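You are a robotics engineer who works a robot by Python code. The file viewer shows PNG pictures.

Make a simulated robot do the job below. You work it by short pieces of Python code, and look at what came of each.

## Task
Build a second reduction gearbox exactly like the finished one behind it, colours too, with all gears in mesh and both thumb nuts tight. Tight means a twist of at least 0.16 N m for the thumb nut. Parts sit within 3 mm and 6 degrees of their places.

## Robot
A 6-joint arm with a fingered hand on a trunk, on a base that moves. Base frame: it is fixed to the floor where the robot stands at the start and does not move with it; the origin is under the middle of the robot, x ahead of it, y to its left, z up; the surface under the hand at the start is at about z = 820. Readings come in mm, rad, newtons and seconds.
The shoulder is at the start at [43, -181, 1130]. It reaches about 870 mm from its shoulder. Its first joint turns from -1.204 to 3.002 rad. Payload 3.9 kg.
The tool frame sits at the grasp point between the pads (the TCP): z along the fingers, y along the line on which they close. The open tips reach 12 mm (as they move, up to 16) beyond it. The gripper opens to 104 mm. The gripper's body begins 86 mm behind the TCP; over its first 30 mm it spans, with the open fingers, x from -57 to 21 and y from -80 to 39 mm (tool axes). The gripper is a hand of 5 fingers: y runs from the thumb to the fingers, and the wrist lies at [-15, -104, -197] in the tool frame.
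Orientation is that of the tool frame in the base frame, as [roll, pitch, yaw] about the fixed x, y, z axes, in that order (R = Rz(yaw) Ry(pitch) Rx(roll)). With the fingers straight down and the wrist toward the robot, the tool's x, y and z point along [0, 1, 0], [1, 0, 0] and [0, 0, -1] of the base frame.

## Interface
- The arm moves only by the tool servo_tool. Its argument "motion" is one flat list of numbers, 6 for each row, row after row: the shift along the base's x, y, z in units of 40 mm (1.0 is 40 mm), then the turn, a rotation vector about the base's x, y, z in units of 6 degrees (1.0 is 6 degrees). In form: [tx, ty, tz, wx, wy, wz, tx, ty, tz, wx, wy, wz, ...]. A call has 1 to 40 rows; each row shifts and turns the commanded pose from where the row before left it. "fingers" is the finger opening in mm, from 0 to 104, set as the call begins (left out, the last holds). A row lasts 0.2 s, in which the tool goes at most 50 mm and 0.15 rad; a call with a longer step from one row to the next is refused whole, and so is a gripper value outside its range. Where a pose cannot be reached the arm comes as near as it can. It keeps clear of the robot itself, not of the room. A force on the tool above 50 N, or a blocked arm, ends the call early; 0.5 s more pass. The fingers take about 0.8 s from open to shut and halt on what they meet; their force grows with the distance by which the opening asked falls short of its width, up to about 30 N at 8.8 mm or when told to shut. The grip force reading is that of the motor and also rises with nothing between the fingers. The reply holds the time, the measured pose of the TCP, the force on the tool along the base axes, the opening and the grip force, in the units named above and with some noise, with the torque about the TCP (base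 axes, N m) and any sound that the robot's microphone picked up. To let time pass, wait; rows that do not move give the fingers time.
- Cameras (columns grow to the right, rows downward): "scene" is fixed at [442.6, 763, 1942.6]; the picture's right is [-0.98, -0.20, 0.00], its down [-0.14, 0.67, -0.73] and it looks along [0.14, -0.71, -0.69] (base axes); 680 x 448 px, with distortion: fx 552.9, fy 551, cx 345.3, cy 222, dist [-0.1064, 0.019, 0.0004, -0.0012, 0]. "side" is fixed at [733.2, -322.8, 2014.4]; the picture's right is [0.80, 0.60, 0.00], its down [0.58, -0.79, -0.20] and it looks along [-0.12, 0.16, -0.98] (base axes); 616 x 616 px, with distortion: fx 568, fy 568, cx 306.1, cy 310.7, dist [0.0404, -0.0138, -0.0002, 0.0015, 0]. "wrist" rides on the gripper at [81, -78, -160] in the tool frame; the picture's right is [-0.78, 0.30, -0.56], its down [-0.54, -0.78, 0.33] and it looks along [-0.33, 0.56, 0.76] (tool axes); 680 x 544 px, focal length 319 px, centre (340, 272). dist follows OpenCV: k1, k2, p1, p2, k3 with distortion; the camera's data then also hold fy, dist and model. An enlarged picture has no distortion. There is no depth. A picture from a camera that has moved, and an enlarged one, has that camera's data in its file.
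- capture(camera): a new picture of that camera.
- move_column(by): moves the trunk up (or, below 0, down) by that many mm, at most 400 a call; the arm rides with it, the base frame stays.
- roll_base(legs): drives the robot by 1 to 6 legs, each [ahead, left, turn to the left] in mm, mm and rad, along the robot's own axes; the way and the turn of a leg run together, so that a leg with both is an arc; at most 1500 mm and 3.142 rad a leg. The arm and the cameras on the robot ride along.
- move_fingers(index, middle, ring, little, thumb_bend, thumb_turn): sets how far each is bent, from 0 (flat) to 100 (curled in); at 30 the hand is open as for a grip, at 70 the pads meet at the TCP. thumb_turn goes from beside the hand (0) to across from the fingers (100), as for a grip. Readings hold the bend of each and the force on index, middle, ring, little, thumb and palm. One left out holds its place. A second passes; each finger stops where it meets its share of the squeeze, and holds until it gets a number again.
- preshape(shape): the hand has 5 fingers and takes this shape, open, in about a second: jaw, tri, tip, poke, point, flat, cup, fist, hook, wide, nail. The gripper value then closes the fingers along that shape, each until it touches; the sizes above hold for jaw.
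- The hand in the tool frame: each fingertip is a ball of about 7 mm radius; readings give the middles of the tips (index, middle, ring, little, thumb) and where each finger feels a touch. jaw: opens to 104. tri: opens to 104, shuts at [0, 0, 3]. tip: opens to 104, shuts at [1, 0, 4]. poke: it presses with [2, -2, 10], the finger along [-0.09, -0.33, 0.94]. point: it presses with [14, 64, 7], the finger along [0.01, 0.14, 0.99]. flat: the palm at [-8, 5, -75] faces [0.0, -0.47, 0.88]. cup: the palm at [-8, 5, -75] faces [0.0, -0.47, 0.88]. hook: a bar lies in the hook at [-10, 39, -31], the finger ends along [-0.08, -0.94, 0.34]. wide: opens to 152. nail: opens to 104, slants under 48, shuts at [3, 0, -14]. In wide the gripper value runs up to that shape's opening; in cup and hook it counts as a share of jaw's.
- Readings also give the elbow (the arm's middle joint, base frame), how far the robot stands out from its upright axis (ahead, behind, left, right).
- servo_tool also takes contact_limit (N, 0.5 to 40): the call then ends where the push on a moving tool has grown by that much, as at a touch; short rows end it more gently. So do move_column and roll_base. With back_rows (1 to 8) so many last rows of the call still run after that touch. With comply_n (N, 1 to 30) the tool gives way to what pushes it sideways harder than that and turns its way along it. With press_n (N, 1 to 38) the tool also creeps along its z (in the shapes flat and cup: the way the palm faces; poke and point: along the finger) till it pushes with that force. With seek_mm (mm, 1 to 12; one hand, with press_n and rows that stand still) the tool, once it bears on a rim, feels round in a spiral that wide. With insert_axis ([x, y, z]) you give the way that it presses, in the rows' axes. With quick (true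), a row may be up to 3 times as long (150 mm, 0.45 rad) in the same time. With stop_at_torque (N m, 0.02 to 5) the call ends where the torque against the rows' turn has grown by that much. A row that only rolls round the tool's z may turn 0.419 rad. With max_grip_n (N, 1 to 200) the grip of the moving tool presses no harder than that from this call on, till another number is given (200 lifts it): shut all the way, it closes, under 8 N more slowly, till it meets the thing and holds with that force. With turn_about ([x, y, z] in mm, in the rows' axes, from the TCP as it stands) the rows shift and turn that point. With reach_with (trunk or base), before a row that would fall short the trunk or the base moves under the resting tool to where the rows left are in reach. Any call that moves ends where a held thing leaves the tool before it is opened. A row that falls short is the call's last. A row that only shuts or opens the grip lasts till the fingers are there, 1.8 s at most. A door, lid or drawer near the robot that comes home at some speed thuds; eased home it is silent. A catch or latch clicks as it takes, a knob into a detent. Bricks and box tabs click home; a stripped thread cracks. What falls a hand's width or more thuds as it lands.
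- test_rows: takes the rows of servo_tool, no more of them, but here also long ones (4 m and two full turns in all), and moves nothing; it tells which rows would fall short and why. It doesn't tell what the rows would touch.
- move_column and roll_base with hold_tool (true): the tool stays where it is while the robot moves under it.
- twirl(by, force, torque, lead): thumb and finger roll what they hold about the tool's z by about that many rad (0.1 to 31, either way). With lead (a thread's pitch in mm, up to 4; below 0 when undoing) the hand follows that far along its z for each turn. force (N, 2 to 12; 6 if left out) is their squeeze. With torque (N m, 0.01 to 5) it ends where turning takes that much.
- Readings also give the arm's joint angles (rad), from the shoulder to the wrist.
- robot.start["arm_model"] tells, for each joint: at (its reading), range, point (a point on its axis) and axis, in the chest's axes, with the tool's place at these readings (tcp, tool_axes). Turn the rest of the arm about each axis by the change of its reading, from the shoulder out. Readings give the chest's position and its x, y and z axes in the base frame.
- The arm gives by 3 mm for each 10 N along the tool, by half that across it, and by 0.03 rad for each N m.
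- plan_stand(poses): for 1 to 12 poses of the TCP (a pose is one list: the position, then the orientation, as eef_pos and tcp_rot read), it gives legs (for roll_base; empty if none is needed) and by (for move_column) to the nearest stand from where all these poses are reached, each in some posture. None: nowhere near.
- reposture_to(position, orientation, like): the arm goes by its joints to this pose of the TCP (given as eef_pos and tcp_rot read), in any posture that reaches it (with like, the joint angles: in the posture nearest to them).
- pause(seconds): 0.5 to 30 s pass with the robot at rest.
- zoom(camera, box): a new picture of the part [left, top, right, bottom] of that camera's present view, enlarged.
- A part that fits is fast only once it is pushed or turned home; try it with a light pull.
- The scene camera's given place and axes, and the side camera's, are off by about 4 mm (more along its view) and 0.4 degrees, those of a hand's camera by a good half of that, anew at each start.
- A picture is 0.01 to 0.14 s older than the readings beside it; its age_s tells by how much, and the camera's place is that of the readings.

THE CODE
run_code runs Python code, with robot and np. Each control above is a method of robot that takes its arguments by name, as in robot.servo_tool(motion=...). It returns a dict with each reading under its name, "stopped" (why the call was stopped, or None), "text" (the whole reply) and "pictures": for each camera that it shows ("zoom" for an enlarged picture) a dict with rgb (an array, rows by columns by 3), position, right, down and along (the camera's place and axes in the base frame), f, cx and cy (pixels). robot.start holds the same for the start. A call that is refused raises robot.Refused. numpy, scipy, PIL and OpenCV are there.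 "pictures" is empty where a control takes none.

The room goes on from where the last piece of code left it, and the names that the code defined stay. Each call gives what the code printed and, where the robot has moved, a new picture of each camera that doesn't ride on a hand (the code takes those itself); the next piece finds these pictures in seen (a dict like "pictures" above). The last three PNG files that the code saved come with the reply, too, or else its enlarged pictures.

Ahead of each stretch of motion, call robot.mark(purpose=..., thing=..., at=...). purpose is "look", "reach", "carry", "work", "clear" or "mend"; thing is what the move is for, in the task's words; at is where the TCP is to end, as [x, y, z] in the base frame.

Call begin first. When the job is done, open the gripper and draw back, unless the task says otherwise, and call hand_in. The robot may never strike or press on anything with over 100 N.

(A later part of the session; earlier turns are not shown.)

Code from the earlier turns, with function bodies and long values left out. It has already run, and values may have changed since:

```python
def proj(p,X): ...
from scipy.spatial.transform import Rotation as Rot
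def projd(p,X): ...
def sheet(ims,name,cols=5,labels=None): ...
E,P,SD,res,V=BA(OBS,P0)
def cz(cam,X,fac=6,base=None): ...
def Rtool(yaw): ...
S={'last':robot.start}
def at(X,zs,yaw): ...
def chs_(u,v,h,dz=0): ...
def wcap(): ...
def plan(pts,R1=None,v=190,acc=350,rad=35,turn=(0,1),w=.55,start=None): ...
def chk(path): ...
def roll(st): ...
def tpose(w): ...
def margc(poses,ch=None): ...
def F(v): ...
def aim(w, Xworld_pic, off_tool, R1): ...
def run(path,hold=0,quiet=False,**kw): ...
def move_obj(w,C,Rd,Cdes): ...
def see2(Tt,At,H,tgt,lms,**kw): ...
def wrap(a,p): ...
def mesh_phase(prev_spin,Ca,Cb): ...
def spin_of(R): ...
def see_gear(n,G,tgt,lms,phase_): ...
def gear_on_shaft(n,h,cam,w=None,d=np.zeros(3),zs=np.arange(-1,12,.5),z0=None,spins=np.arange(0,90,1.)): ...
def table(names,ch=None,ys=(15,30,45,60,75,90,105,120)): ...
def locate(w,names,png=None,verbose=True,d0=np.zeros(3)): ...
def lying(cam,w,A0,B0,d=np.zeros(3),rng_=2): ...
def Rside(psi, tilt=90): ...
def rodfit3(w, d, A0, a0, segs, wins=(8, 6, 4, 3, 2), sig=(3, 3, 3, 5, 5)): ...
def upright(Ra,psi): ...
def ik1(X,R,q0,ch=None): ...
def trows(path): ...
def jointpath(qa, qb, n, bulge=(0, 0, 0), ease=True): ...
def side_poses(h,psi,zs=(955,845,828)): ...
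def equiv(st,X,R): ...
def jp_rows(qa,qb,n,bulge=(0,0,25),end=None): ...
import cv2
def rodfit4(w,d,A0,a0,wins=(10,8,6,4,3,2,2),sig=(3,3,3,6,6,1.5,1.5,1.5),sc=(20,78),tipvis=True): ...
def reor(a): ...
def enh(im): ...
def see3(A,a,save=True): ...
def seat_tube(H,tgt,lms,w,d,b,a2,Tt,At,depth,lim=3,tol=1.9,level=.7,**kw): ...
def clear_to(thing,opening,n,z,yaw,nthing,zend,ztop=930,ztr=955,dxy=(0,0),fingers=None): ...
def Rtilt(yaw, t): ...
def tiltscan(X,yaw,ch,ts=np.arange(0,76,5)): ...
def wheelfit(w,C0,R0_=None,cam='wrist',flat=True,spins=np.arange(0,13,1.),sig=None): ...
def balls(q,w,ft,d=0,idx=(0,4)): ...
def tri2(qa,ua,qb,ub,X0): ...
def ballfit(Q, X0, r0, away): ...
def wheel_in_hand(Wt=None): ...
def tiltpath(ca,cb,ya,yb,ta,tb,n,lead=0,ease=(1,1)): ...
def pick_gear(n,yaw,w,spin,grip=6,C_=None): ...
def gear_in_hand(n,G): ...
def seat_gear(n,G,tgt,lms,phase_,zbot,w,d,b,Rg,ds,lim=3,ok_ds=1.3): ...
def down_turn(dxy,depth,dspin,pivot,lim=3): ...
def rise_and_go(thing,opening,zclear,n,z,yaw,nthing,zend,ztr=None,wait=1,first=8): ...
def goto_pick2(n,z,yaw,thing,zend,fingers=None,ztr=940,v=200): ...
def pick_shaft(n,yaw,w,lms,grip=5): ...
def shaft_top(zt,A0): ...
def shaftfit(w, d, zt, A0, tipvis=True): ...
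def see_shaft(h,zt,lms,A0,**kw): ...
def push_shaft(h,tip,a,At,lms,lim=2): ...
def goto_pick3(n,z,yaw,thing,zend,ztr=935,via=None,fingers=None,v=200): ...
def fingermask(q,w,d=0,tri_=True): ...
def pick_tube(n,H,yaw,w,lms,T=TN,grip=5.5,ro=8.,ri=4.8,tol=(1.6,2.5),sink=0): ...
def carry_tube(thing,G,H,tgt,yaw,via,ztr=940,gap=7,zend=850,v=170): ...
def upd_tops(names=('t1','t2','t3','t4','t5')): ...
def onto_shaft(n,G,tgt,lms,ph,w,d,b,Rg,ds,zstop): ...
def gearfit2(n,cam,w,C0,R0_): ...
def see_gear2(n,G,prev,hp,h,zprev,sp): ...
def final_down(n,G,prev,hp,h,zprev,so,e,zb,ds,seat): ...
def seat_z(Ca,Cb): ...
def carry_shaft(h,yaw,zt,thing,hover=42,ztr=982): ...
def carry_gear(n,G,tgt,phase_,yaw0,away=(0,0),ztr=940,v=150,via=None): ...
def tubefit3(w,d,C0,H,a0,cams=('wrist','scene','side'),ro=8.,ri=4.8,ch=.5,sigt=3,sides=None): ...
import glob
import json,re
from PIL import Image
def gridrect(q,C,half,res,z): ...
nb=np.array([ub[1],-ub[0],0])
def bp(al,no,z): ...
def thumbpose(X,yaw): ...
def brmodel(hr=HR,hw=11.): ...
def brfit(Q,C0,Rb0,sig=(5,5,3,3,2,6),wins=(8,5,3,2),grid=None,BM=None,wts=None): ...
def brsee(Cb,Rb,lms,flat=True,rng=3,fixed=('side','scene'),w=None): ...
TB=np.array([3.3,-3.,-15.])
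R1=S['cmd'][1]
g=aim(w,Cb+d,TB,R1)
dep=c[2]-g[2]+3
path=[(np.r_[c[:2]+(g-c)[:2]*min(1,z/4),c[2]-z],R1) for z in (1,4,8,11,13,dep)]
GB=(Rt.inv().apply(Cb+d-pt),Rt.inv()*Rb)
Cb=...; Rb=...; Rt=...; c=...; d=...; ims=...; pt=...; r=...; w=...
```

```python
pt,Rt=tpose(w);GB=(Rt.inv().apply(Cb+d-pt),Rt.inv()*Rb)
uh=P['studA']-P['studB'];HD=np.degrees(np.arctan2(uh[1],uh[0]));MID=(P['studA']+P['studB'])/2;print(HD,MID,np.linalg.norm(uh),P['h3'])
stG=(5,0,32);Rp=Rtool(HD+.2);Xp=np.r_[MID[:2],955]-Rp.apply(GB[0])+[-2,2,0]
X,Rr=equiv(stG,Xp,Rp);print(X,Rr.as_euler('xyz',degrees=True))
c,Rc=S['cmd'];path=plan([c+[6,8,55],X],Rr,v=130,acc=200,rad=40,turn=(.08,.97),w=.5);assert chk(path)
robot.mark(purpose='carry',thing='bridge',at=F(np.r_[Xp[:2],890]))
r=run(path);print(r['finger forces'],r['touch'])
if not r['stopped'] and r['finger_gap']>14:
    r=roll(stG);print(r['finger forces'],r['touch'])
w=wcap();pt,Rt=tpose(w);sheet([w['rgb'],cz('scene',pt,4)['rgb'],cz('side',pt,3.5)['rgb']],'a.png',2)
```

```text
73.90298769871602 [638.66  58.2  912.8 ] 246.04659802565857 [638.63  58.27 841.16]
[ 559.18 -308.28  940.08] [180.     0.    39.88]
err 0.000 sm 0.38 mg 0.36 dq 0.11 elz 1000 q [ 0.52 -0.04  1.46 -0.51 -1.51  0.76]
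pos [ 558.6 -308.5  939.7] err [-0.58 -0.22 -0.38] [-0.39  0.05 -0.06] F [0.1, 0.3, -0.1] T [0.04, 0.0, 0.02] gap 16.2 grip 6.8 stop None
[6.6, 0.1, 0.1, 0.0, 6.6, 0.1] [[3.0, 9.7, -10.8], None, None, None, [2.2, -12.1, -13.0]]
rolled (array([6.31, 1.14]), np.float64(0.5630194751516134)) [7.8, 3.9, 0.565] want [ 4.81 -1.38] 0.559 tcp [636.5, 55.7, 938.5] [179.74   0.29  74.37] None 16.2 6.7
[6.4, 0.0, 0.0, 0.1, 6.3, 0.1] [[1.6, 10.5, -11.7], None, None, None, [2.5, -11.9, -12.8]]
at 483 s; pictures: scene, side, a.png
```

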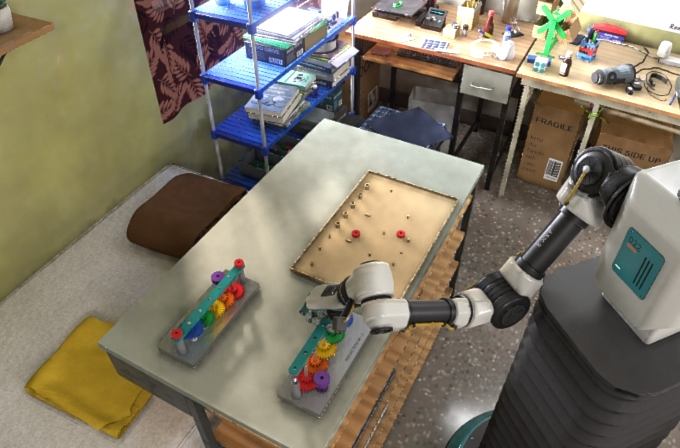

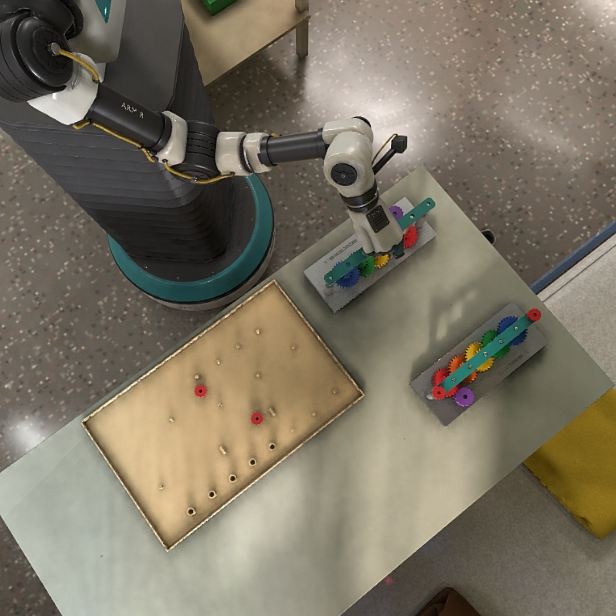

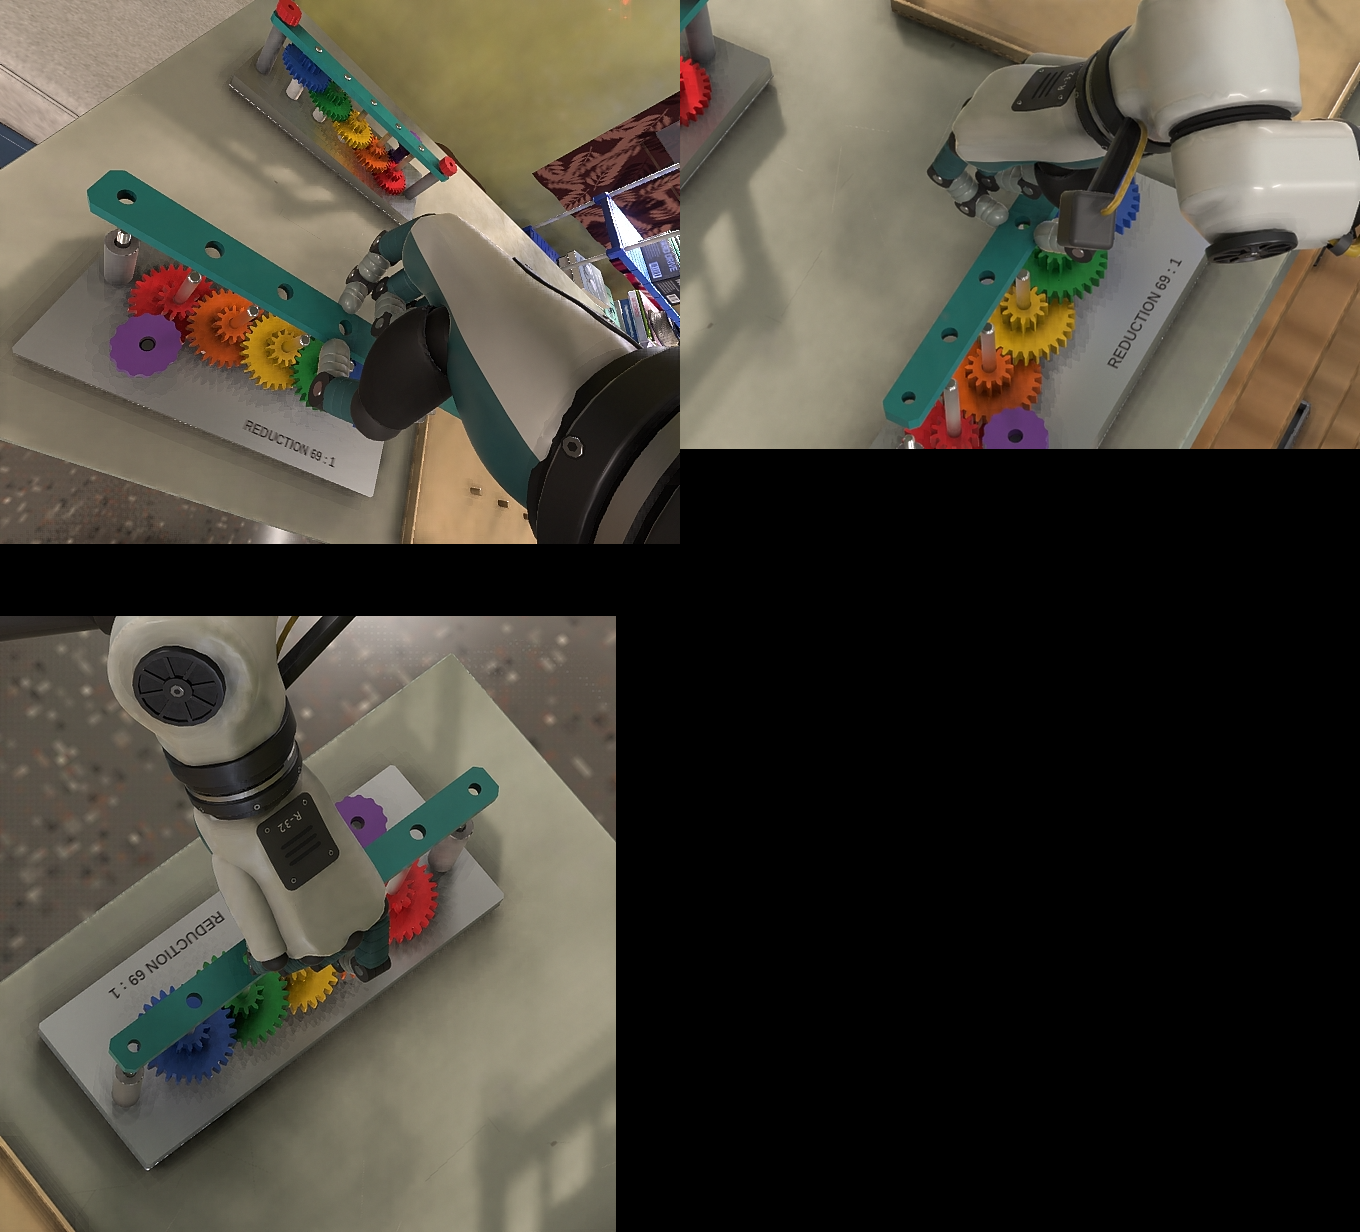

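```python
LMB=['pk','t1','t2','t3','studA']
def brsee2(Cb,Rb,rng=3,w=None,lms=LMB,show=True):
    w=w or wcap();pt,Rt=tpose(w)
    Q=[cz('side',Cb+Rb.apply([100,0,0]),10),cz('side',Cb+Rb.apply([-100,0,0]),10),cz('scene',Cb+Rb.apply([100,0,0]),9),cz('scene',Cb+Rb.apply([20,0,0]),9)]
    g_=np.arange(-rng,rng+.1,1);grid=[[i,j,k,0,m,0] for i in g_ for j in g_ for k in g_[::2] for m in(-1,0,1)] if rng else None
    C1,R1,e,ims=brfit(Q,Cb,Rb,sig=(9,9,9,2,5,9),grid=grid,wins=(10,6,4,3,2))
    C1,R1,e,ims=brfit(Q,C1,R1,sig=(9,9,9,2,5,9),wins=(3,2))
    Rm=Rot.from_euler('z',HD,degrees=True)
    def rep(tag,C,R):
        print(tag,'euler',R.as_euler('xyz',degrees=True)-[0,0,HD],'bottom holes - studs (along,left,up): A',Rm.inv().apply(C+R.apply([123.05,0,-8])-P['studA']),'B',Rm.inv().apply(C+R.apply([-123.05,0,-8])-P['studB']))
    rep(f'fixed {e:.2f}',C1,R1)
    d=locate(w,lms);Qw=[]
    for xa,fac in((0,5),(60,4),(115,5)):
        q=cz('wrist',C1+d+R1.apply([xa,0,0]),fac,w);q['position']=q['position']-d;Qw.append(q)
    C2,R2,e2,ims2=brfit(Qw,C1,R1,sig=(9,9,1,2,1,9),wins=(10,6,4,3,2));rep(f'wrist {e2:.2f}',C2,R2)
    print('in tool',Rt.inv().apply(C1+d-pt),(Rt.inv()*R1*Rot.from_euler('x',np.pi)).as_euler('xyz',degrees=True),'cmd-true',S['cmd'][0]-pt+d)
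    return w,d,C1,R1,C2,R2,ims+ims2
d=locate(w,LMB)
w,d,Cb,Rb,Cw,Rw,ims=brsee2(pt+Rt.apply(GB[0])-d,Rt*GB[1],w=w)
sheet(ims[:4]+ims[5:],'a.png',2)
```

```text
locate [-1.98  1.16  0.98] ['pk', 't1', 't2', 't3'] res [-0.07 -0.12  0.17  0.16  0.04  0.13  0.01  0.01]
fixed 0.37 euler [0.68 1.04 0.59] bottom holes - studs (along,left,up): A [-1.26  2.   30.56] B [-1.26 -0.55 35.01]
locate [-1.98  1.15  0.95] ['pk', 't1', 't2', 't3'] res [-0.07 -0.12  0.16  0.15  0.04  0.13  0.01  0.  ]
wrist 0.29 euler [0.73 0.91 0.7 ] bottom holes - studs (along,left,up): A [-0.93  2.32 30.81] B [-0.93 -0.68 34.74]
in tool [  3.07  -1.3  -15.62] [ 0.82 -0.72 -0.2 ] cmd-true [-1.67  1.8   0.51]
at 483 s; pictures: a.png
```

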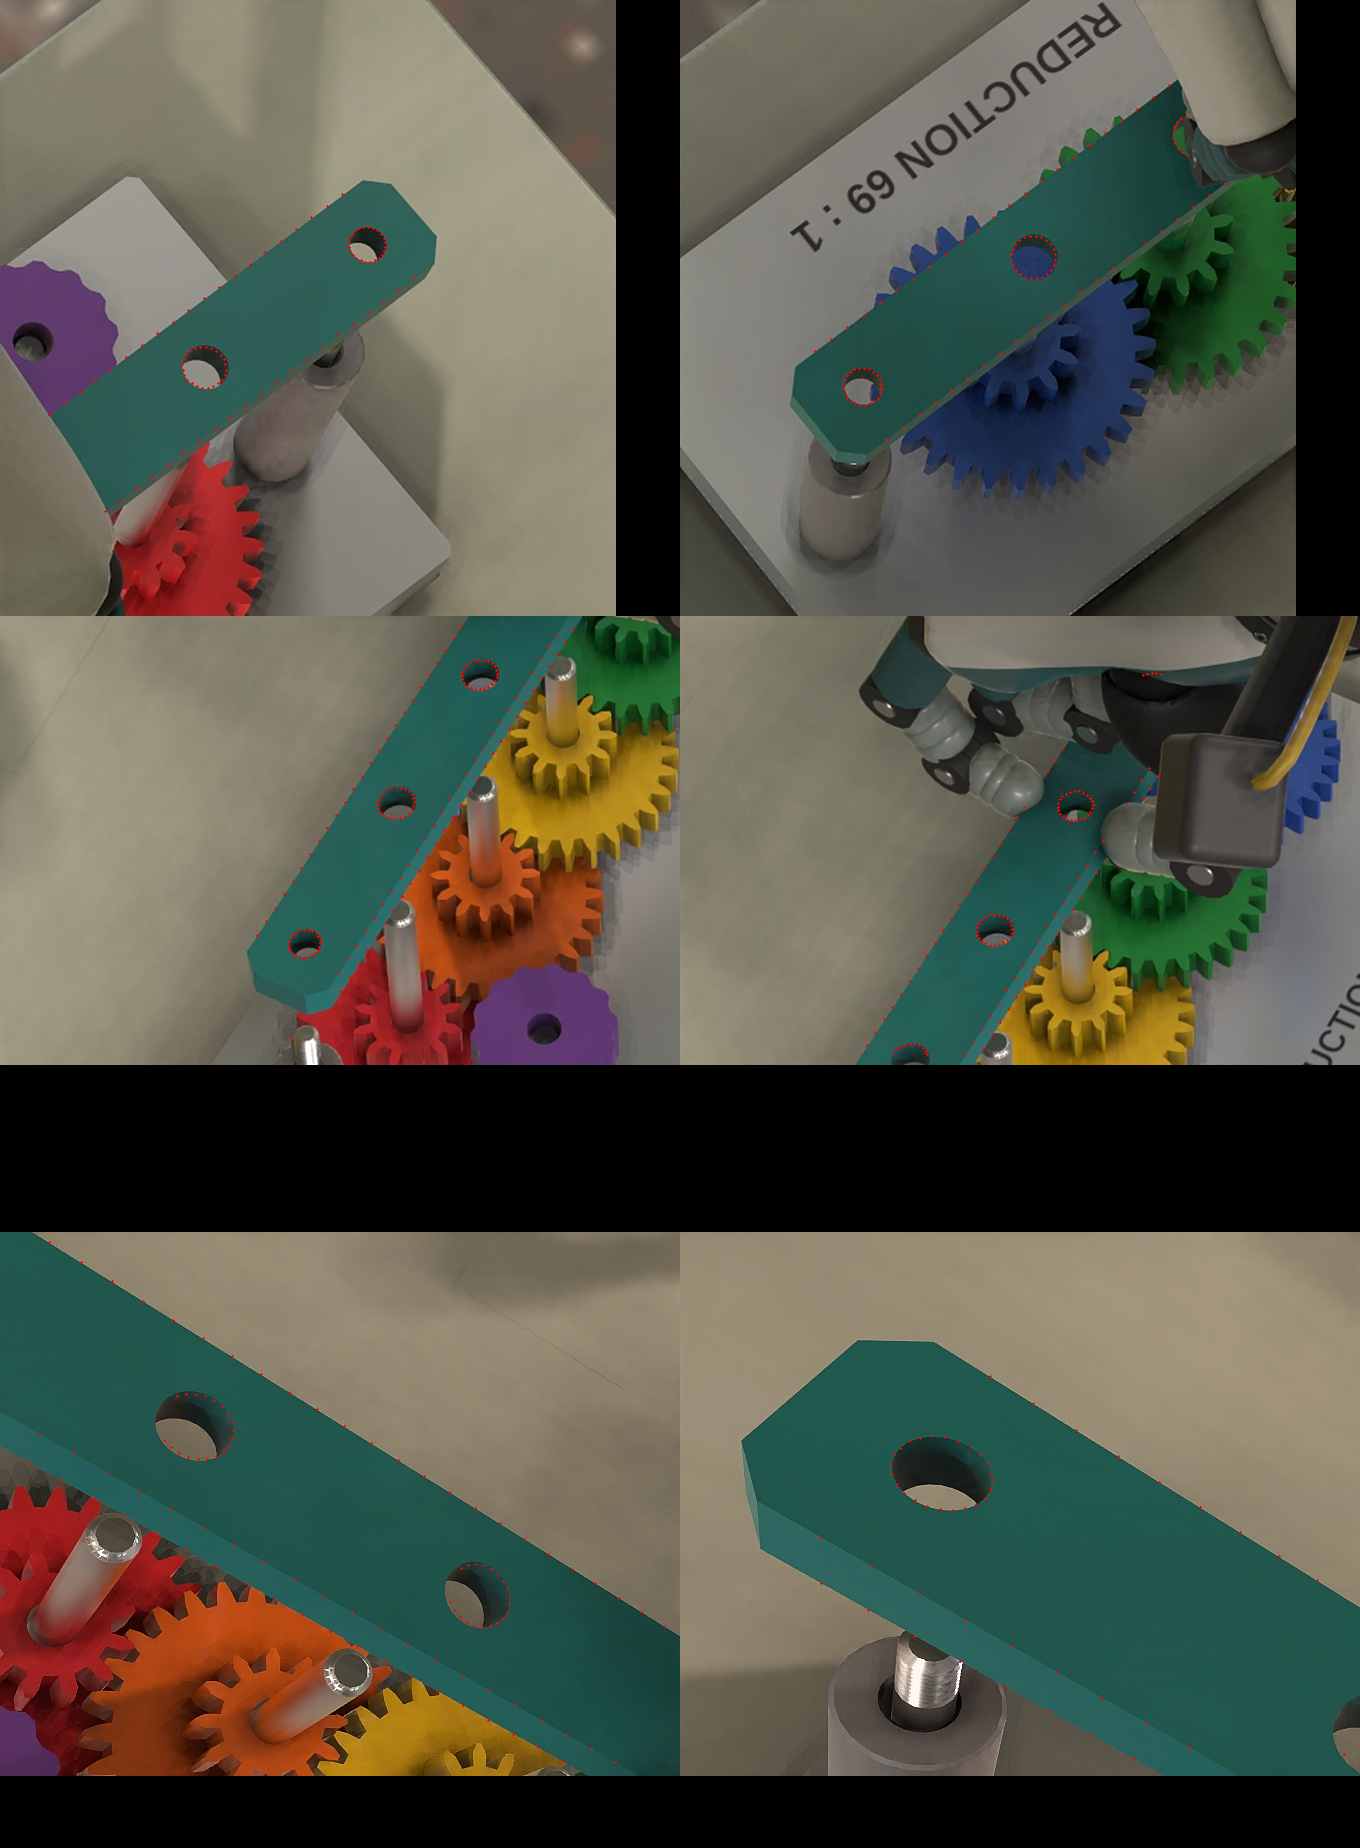

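```python
Rm=Rot.from_euler('z',HD,degrees=True)
def brgoal(w,d,C,R,zc,pitch,gain=1.,roll=0):
    Rdes=Rot.from_euler('xyz',[roll,pitch,HD],degrees=True);Rd=Rot.from_rotvec((Rdes*R.inv()).as_rotvec()*gain)
    Cdes=np.r_[C[:2]+(MID[:2]-C[:2])*gain,zc];return move_obj(w,C+d,Rd,Cdes+d)
Cm=(Cb+Cw)/2;Rmm=Rb*Rot.from_rotvec((Rb.inv()*Rw).as_rotvec()/2)
g,Rn=brgoal(w,d,Cm,Rmm,912.8+8+4.5,.7)
path=plan([g+[0,0,8],g],Rn,v=45,acc=140,rad=8,turn=(0,.6));assert chk(path)
r=run(path,hold=1);print(r['finger forces'])
w=wcap();pt,Rt=tpose(w);d=locate(w,['pk','t1','t2','t3'],verbose=False);GB=(np.array([3.07,-1.3,-15.6]),GB[1])
w,d,Cb,Rb,Cw,Rw,ims=brsee2(pt+Rt.apply(GB[0])-d,Rt*GB[1],w=w,rng=2,lms=['pk','t1','t2','t3'])
sheet(ims[:3]+ims[6:],'a.png',2)
```

```text
err 0.000 sm 0.45 mg 0.36 dq 0.03 elz 1014 q [ 0.47 -0.04  1.42 -0.52 -1.43  0.81]
pos [637.5  55.9 910.9] err [-0.08 -0.55  0.68] [ 0.12 -0.02  0.01] F [-0.2, 0.2, -0.7] T [0.01, 0.01, 0.01] gap 16.2 grip 6.9 stop None
[6.4, 0.0, 0.1, 0.0, 6.4, 0.0]
fixed 0.29 euler [0.08 0.57 0.13] bottom holes - studs (along,left,up): A [0.06 0.93 4.09] B [0.02 0.36 6.55]
locate [-1.87  1.    0.69] ['pk'] res [ 0. -0.]
wrist 0.46 euler [-0.15  1.52 -0.41] bottom holes - studs (along,left,up): A [-0.    0.09  2.97] B [0.04 1.84 9.48]
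in tool [  3.79  -1.41 -15.38] [ 0.84 -0.65 -0.3 ] cmd-true [-0.99  2.03 -0.53]
at 484 s; pictures: scene, side, a.png
```

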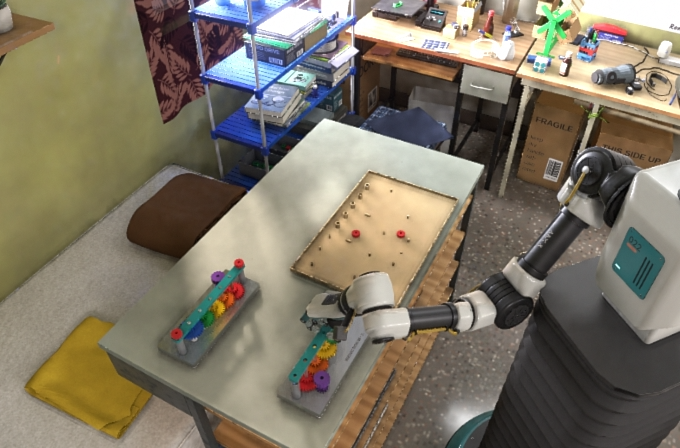

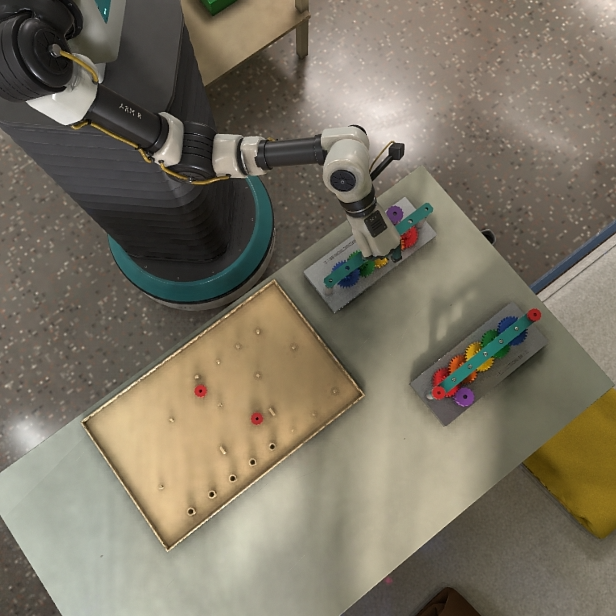

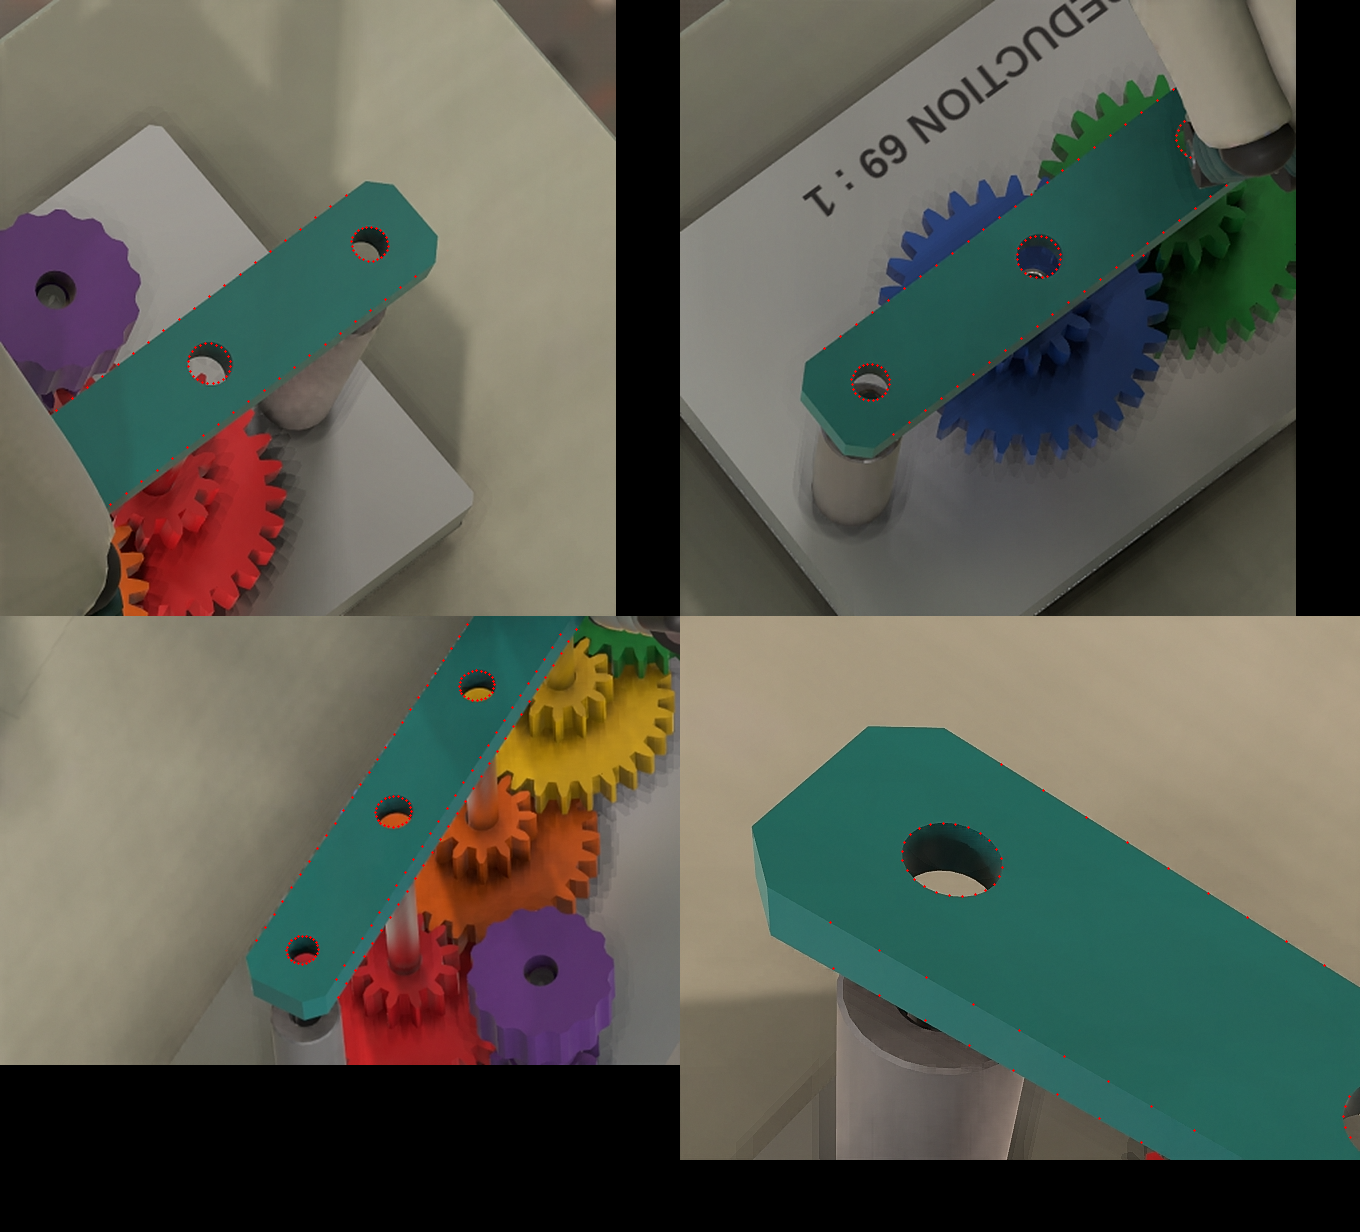

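```python
c,Rc=S['cmd'];sh=Rm.apply([0,-.55,0]);Rn=Rm*Rot.from_euler('xyz',[0,-.2,-.1],degrees=True)*Rm.inv()*Rc
r=run([(c+sh-[0,0,z],Rn) for z in(1,3,5,7,9,10)],contact_limit=2.5);print(r['finger forces'],r['touch'])
w,d,Cb,Rb,Cw,Rw,ims=brsee2(Cb+sh-[0,0,10],Rb,rng=2,lms=['pk'])
sheet(ims[:3]+ims[6:],'a.png',2)
```

```text
pos [637.5  56.9 900. ] err [-0.61  0.61 -0.22] [-0.07  0.04  0.11] F [0.4, 0.5, -0.1] T [-0.01, 0.02, -0.03] gap 16.2 grip 7.0 stop None
[6.4, 0.0, 0.1, 0.0, 6.3, 0.0] [[1.7, 9.8, -12.9], None, None, None, [2.3, -12.2, -12.8]]
fixed 0.31 euler [0.31 0.5  0.14] bottom holes - studs (along,left,up): A [ 0.51  0.74 -6.35] B [ 0.47  0.13 -4.21]
locate [-1.5  0.8  0.7] [] res []
wrist 0.43 euler [-0.37  1.42 -0.43] bottom holes - studs (along,left,up): A [-0.04 -0.13 -7.9 ] B [-0.02  1.72 -1.81]
in tool [  4.27  -1.3  -15.85] [ 1.23 -0.64 -0.34] cmd-true [-0.64  1.95  0.55]
at 486 s; pictures: scene, side, a.png
```

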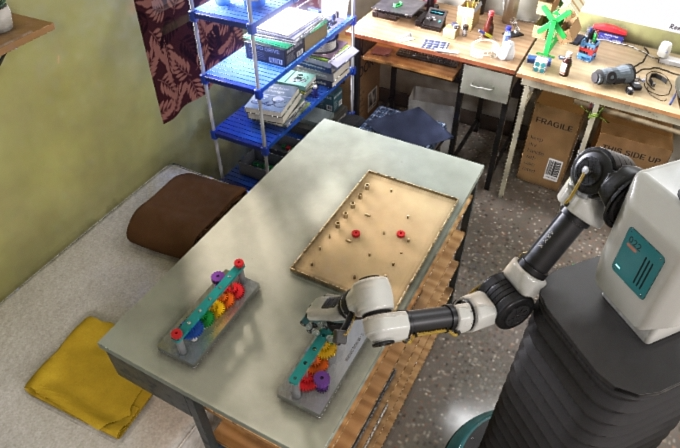

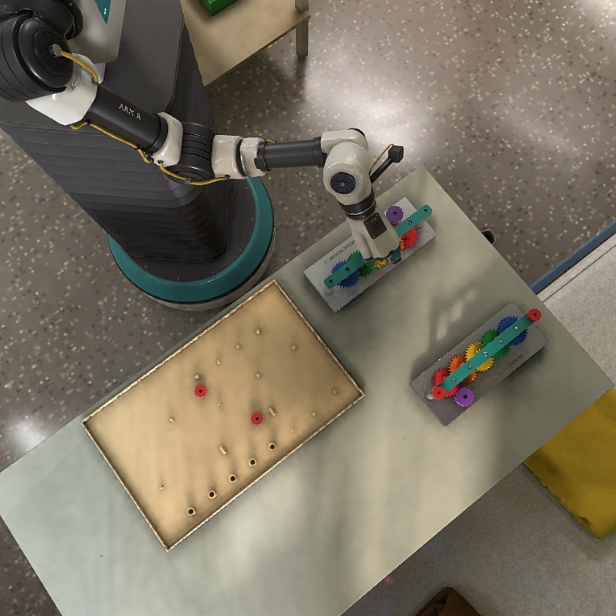

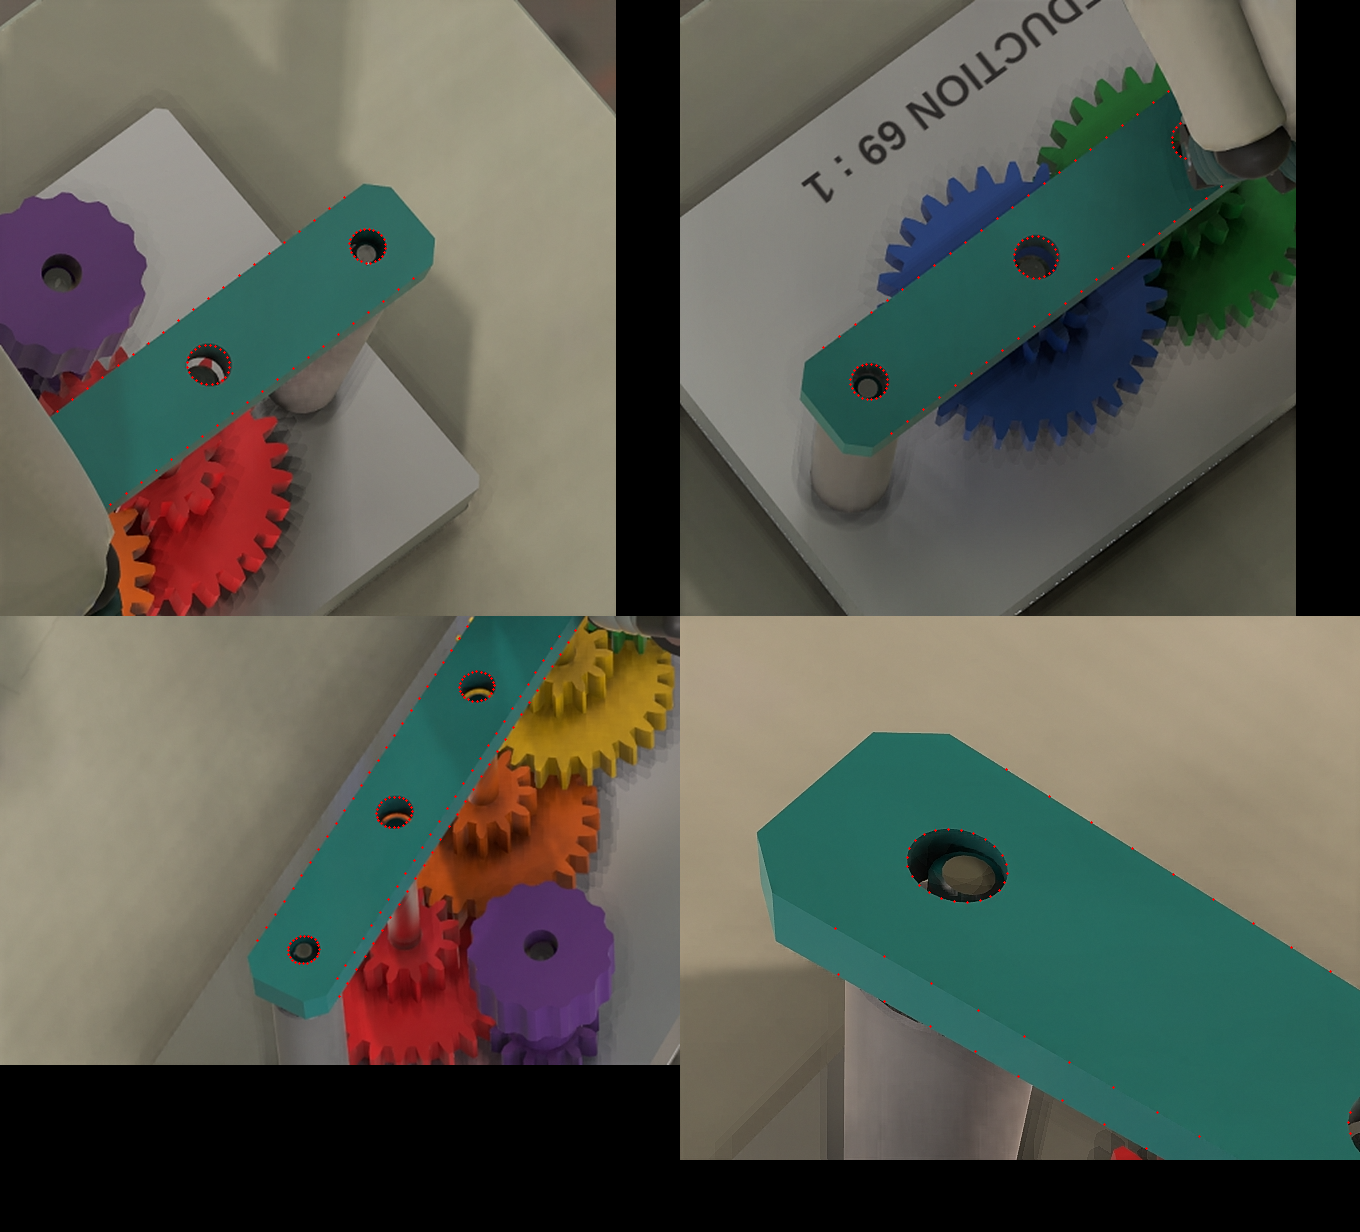

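```python
c,Rc=S['cmd'];sh=Rm.apply([-.35,-.35,0]);Rn=Rm*Rot.from_euler('xyz',[0,-.3,-.08],degrees=True)*Rm.inv()*Rc
r=run([(c+sh-[0,0,z],Rn) for z in(1,2.5,4.5,7,9.5,11.5,13)],contact_limit=3);print(r['finger forces'],r['touch'])
pt,Rt=tpose(wcap())
w,d,Cb,Rb,Cw,Rw,ims=brsee2(np.r_[MID[:2],max(905.2,pt[2]+15.2)],Rm,rng=2,lms=['pk'])
sheet(ims[:3]+ims[5:6],'a.png',2)
```

```text
pos [638.   56.2 890.8] err [-0.35  0.34  3.58] [0.04 0.24 0.02] F [-0.6, -0.1, 0.2] T [-0.01, -0.02, 0.04] gap 16.2 grip 7.6 stop None
[7.1, 0.0, 0.0, 0.0, 7.1, 0.1] [[1.8, 10.4, -11.5], None, None, None, [1.9, -12.1, -13.2]]
fixed 0.29 euler [0.55 0.17 0.02] bottom holes - studs (along,left,up): A [  0.13  -0.74 -16.07] B [  0.08  -0.82 -15.33]
locate [-1.5  0.8  0.7] [] res []
wrist 0.27 euler [ 0.05 -0.13  0.07] bottom holes - studs (along,left,up): A [  0.14  -0.52 -15.42] B [  0.09  -0.82 -15.98]
in tool [  3.45  -1.2  -15.71] [ 1.4  -0.67 -0.38] cmd-true [-1.61  1.36 -2.15]
at 487 s; pictures: scene, side, a.png
```

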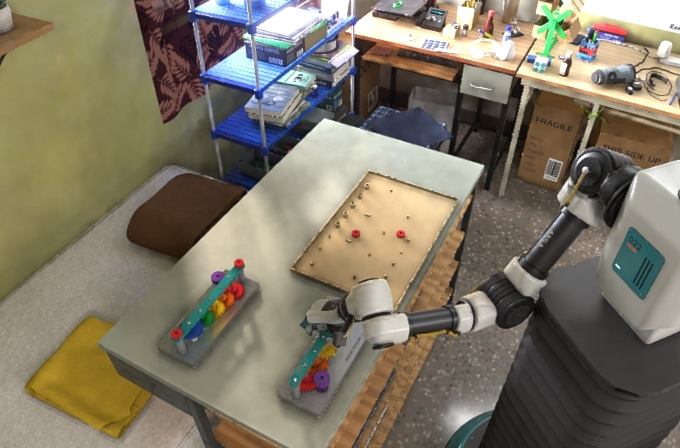

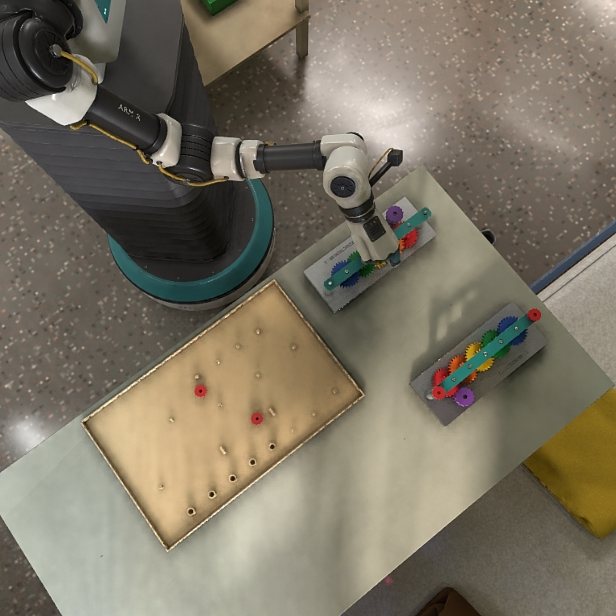

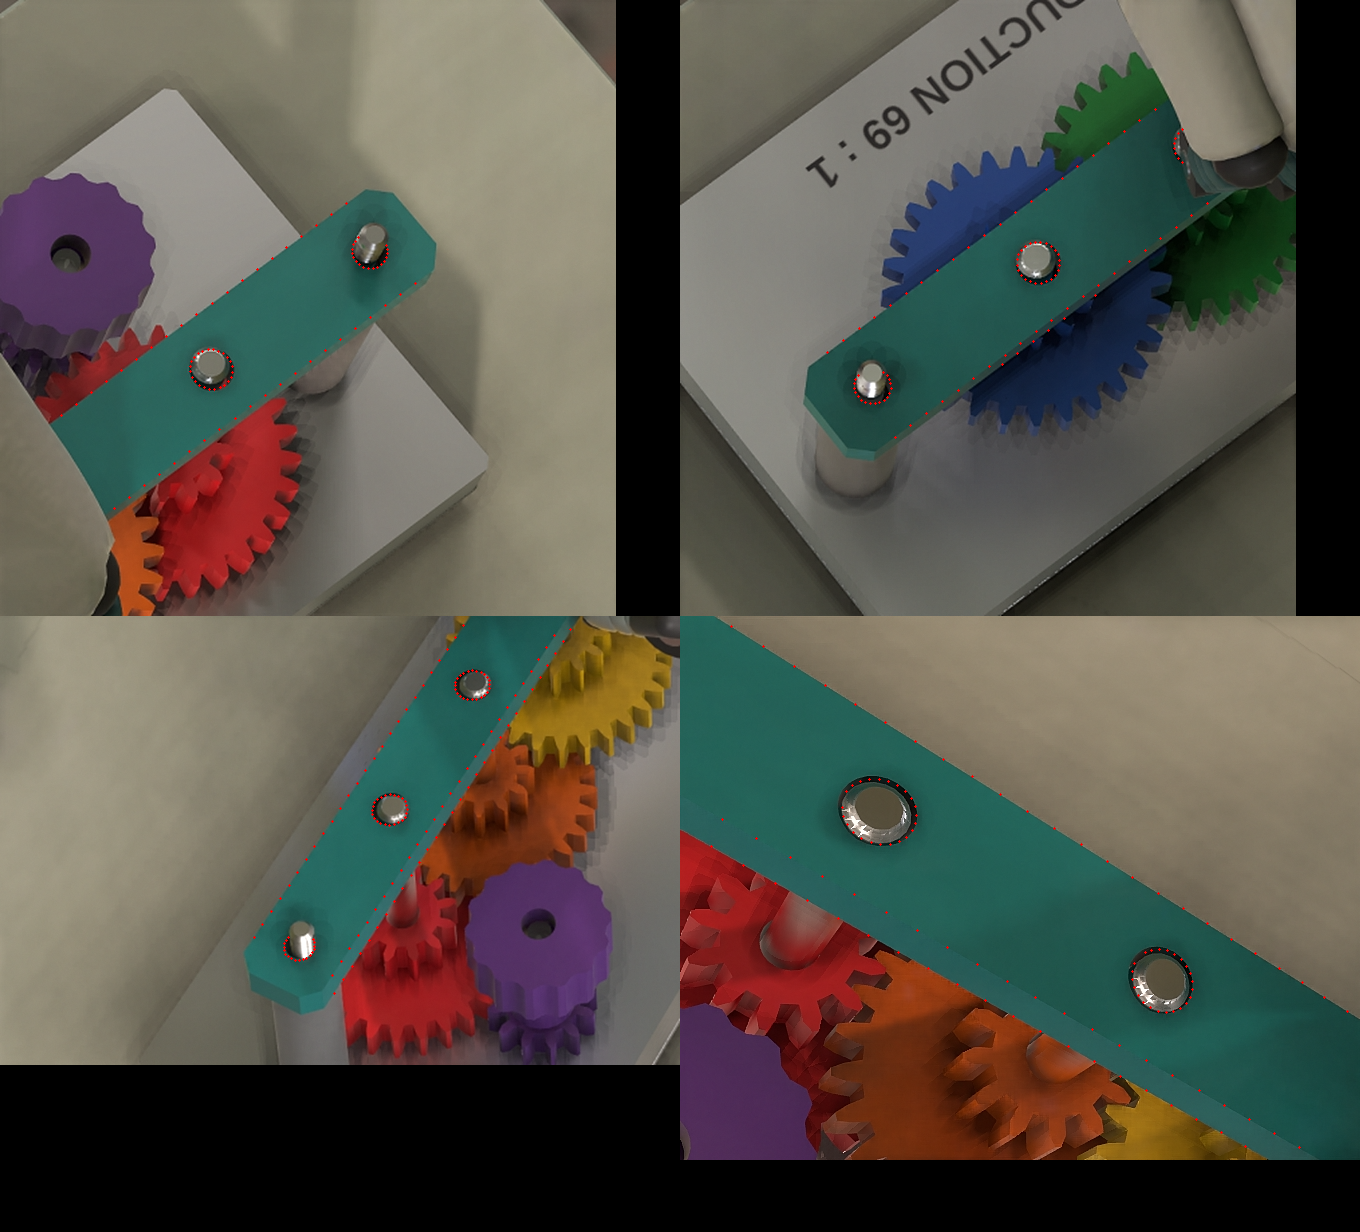

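```python
Cn=np.array([590,-370,0.]);qs=cz('side',Cn+[0,0,835],3.6)
Image.fromarray(gridrect(qs,Cn,140,.25,835)).save('a.png')
ys=(0,15,30,45,60,75,90,105,120);print(ys)
for st in[(5,0,32),(5,0,26),(5,0,20),(5,0,15),(5,0,10)]:
    ch=chs_(*st);print(st)
    for n,zs in(('nut1',(820,880)),('nut2',(820,880)),('studA',(897,940)),('studB',(897,940))):print('  ',n,np.array([margc(at(P[n],zs,y),ch).min() for y in ys]))
im=np.array(Image.open(sorted(glob.glob('pics/*_zoom.png'),key=lambda f:int(re.findall(r'\d+',f)[0]))[-1]))
q=cz('wrist',P['studA']+d-[0,0,3],6,w);uv=proj(q,P['studA']+d-[0,0,3]).astype(int);Image.fromarray(cv2.resize(q['rgb'][uv[1]-90:uv[1]+90,uv[0]-90:uv[0]+90],None,fx=4,fy=4,interpolation=cv2.INTER_CUBIC)).save('b.png')
print(proj(q,P['studA']+d)-proj(q,P['studA']+d-[0,0,1]))
```

```text
(0, 15, 30, 45, 60, 75, 90, 105, 120)
(5, 0, 32)
   nut1 [ 0.23  0.26  0.25  0.21  0.16  0.09  0.01 -0.1   0.09]
   nut2 [-0.1 -0.1 -0.1 -0.1 -0.1 -0.1 -0.1 -0.1 -0.1]
   studA [-0.1  -0.1  -0.1  -0.1   0.17  0.22  0.25  0.29  0.34]
   studB [-0.1   0.01  0.12  0.22  0.31  0.39  0.36  0.33  0.31]
(5, 0, 26)
   nut1 [0.21 0.27 0.31 0.3  0.28 0.25 0.22 0.2  0.19]
   nut2 [ 0.15  0.16  0.07 -0.1  -0.1  -0.1  -0.1  -0.1  -0.1 ]
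   studA [-0.1  -0.1  -0.1  -0.1   0.    0.12  0.15  0.18  0.23]
   studB [-0.1   0.09  0.2   0.3   0.39  0.44  0.41  0.39  0.37]
(5, 0, 20)
   nut1 [0.16 0.24 0.3  0.33 0.35 0.33 0.29 0.25 0.2 ]
   nut2 [ 0.13  0.27  0.24  0.19  0.1  -0.1  -0.1  -0.1  -0.1 ]
   studA [-0.1  -0.1  -0.1  -0.1  -0.1   0.04  0.06  0.09  0.13]
   studB [0.05 0.16 0.24 0.25 0.27 0.32 0.39 0.43 0.42]
(5, 0, 15)
   nut1 [0.08 0.21 0.27 0.32 0.34 0.33 0.3  0.25 0.19]
   nut2 [0.17 0.29 0.33 0.29 0.25 0.2  0.16 0.13 0.15]
   studA [-0.1  -0.1  -0.1  -0.1  -0.1  -0.1  -0.1   0.01  0.05]
   studB [0.11 0.16 0.15 0.15 0.17 0.21 0.27 0.35 0.43]
(5, 0, 10)
   nut1 [-0.1   0.15  0.24  0.29  0.32  0.32  0.28  0.23  0.15]
   nut2 [0.22 0.33 0.39 0.37 0.34 0.31 0.28 0.26 0.25]
   studA [-0.1 -0.1 -0.1 -0.1 -0.1 -0.1 -0.1 -0.1 -0.1]
   studB [0.09 0.08 0.07 0.07 0.08 0.12 0.17 0.24 0.32]
[ 0.74 -7.87]
at 487 s; pictures: a.png, b.png
```

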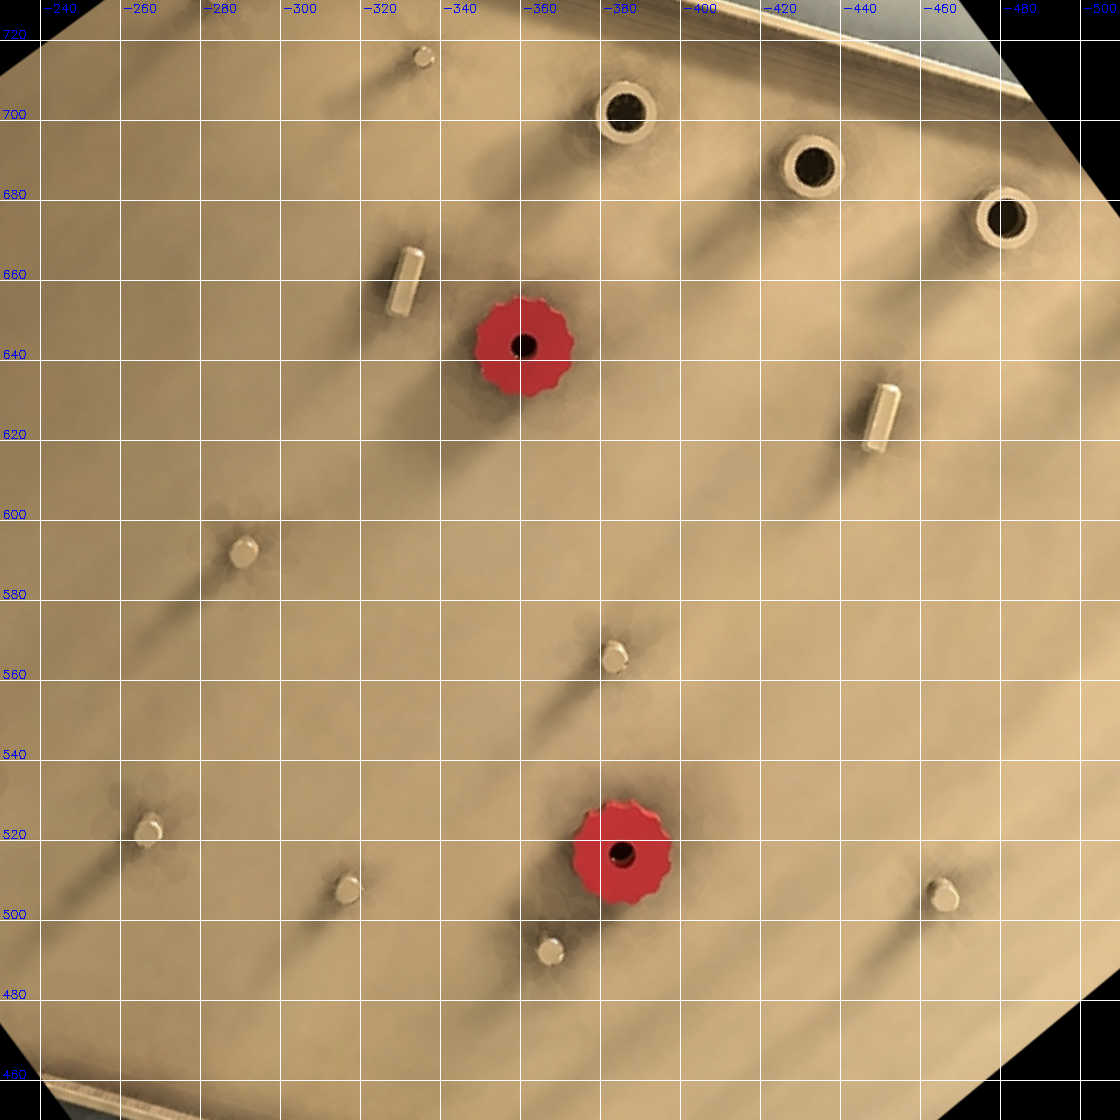

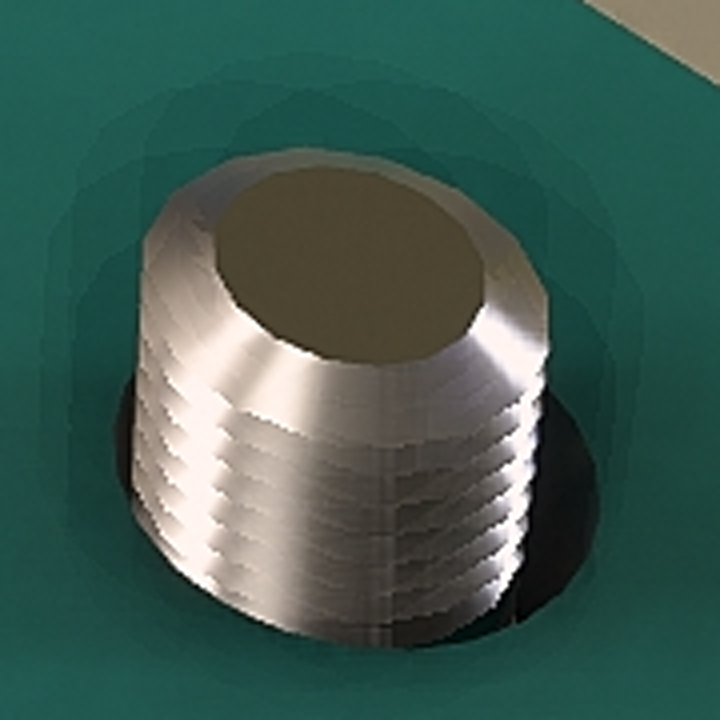

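```python
c,Rc=S['cmd'];robot.mark(purpose='clear',thing='bridge',at=F(c+[0,0,25]))
r=run([(c+[0,0,z],Rc) for z in(1.5,3,8,20)],fingers=35);print(r['finger forces'])
TNUT=np.array([3.1,-2.8,-16.5])
yaw=38;P['_s']=P['nut1']-Rtool(yaw).apply(TNUT*[1,1,0])
r=goto_pick3('_s',852,yaw,'thumb nut',821,ztr=932,via=[np.r_[625,-130,925],np.r_[640,-335,885]])
w=wcap();d=locate(w,['nut1','nut2']);pt,Rt=tpose(w)
sheet([w['rgb'],cz('scene',pt-d,8)['rgb'],cz('scene',P['h3']+[0,0,45],4.2)['rgb'],cz('side',P['h3']+[0,0,45],3.8)['rgb']],'a.png',2)
```

```text
pos [637.3  54.4 908. ] err [-1.05 -1.46  0.78] [-0.07  0.27  0.02] F [0.0, -1.2, 0.5] T [-0.04, 0.04, 0.02] gap 36.0 grip 0.0 stop None
[0.0, 0.0, 0.0, 0.0, 0.0, 0.0]
err 0.000 sm 0.24 mg 0.37 dq 0.11 elz 1000 q [-0.08  0.89  1.42  0.25 -1.29  1.51]
pos [ 642.3 -364.2  856.2] err [-0.36 -0.02  4.2 ] [ 0.18  0.29 -0.01] F [0.3, 0.0, 0.6] T [0.02, -0.01, -0.01] gap 35.6 grip 0.1 stop None
locate [1.23 0.71 0.51] ['nut1', 'nut2'] res [ 0.   -0.01 -0.    0.01]
at 493 s; pictures: scene, side, a.png
```

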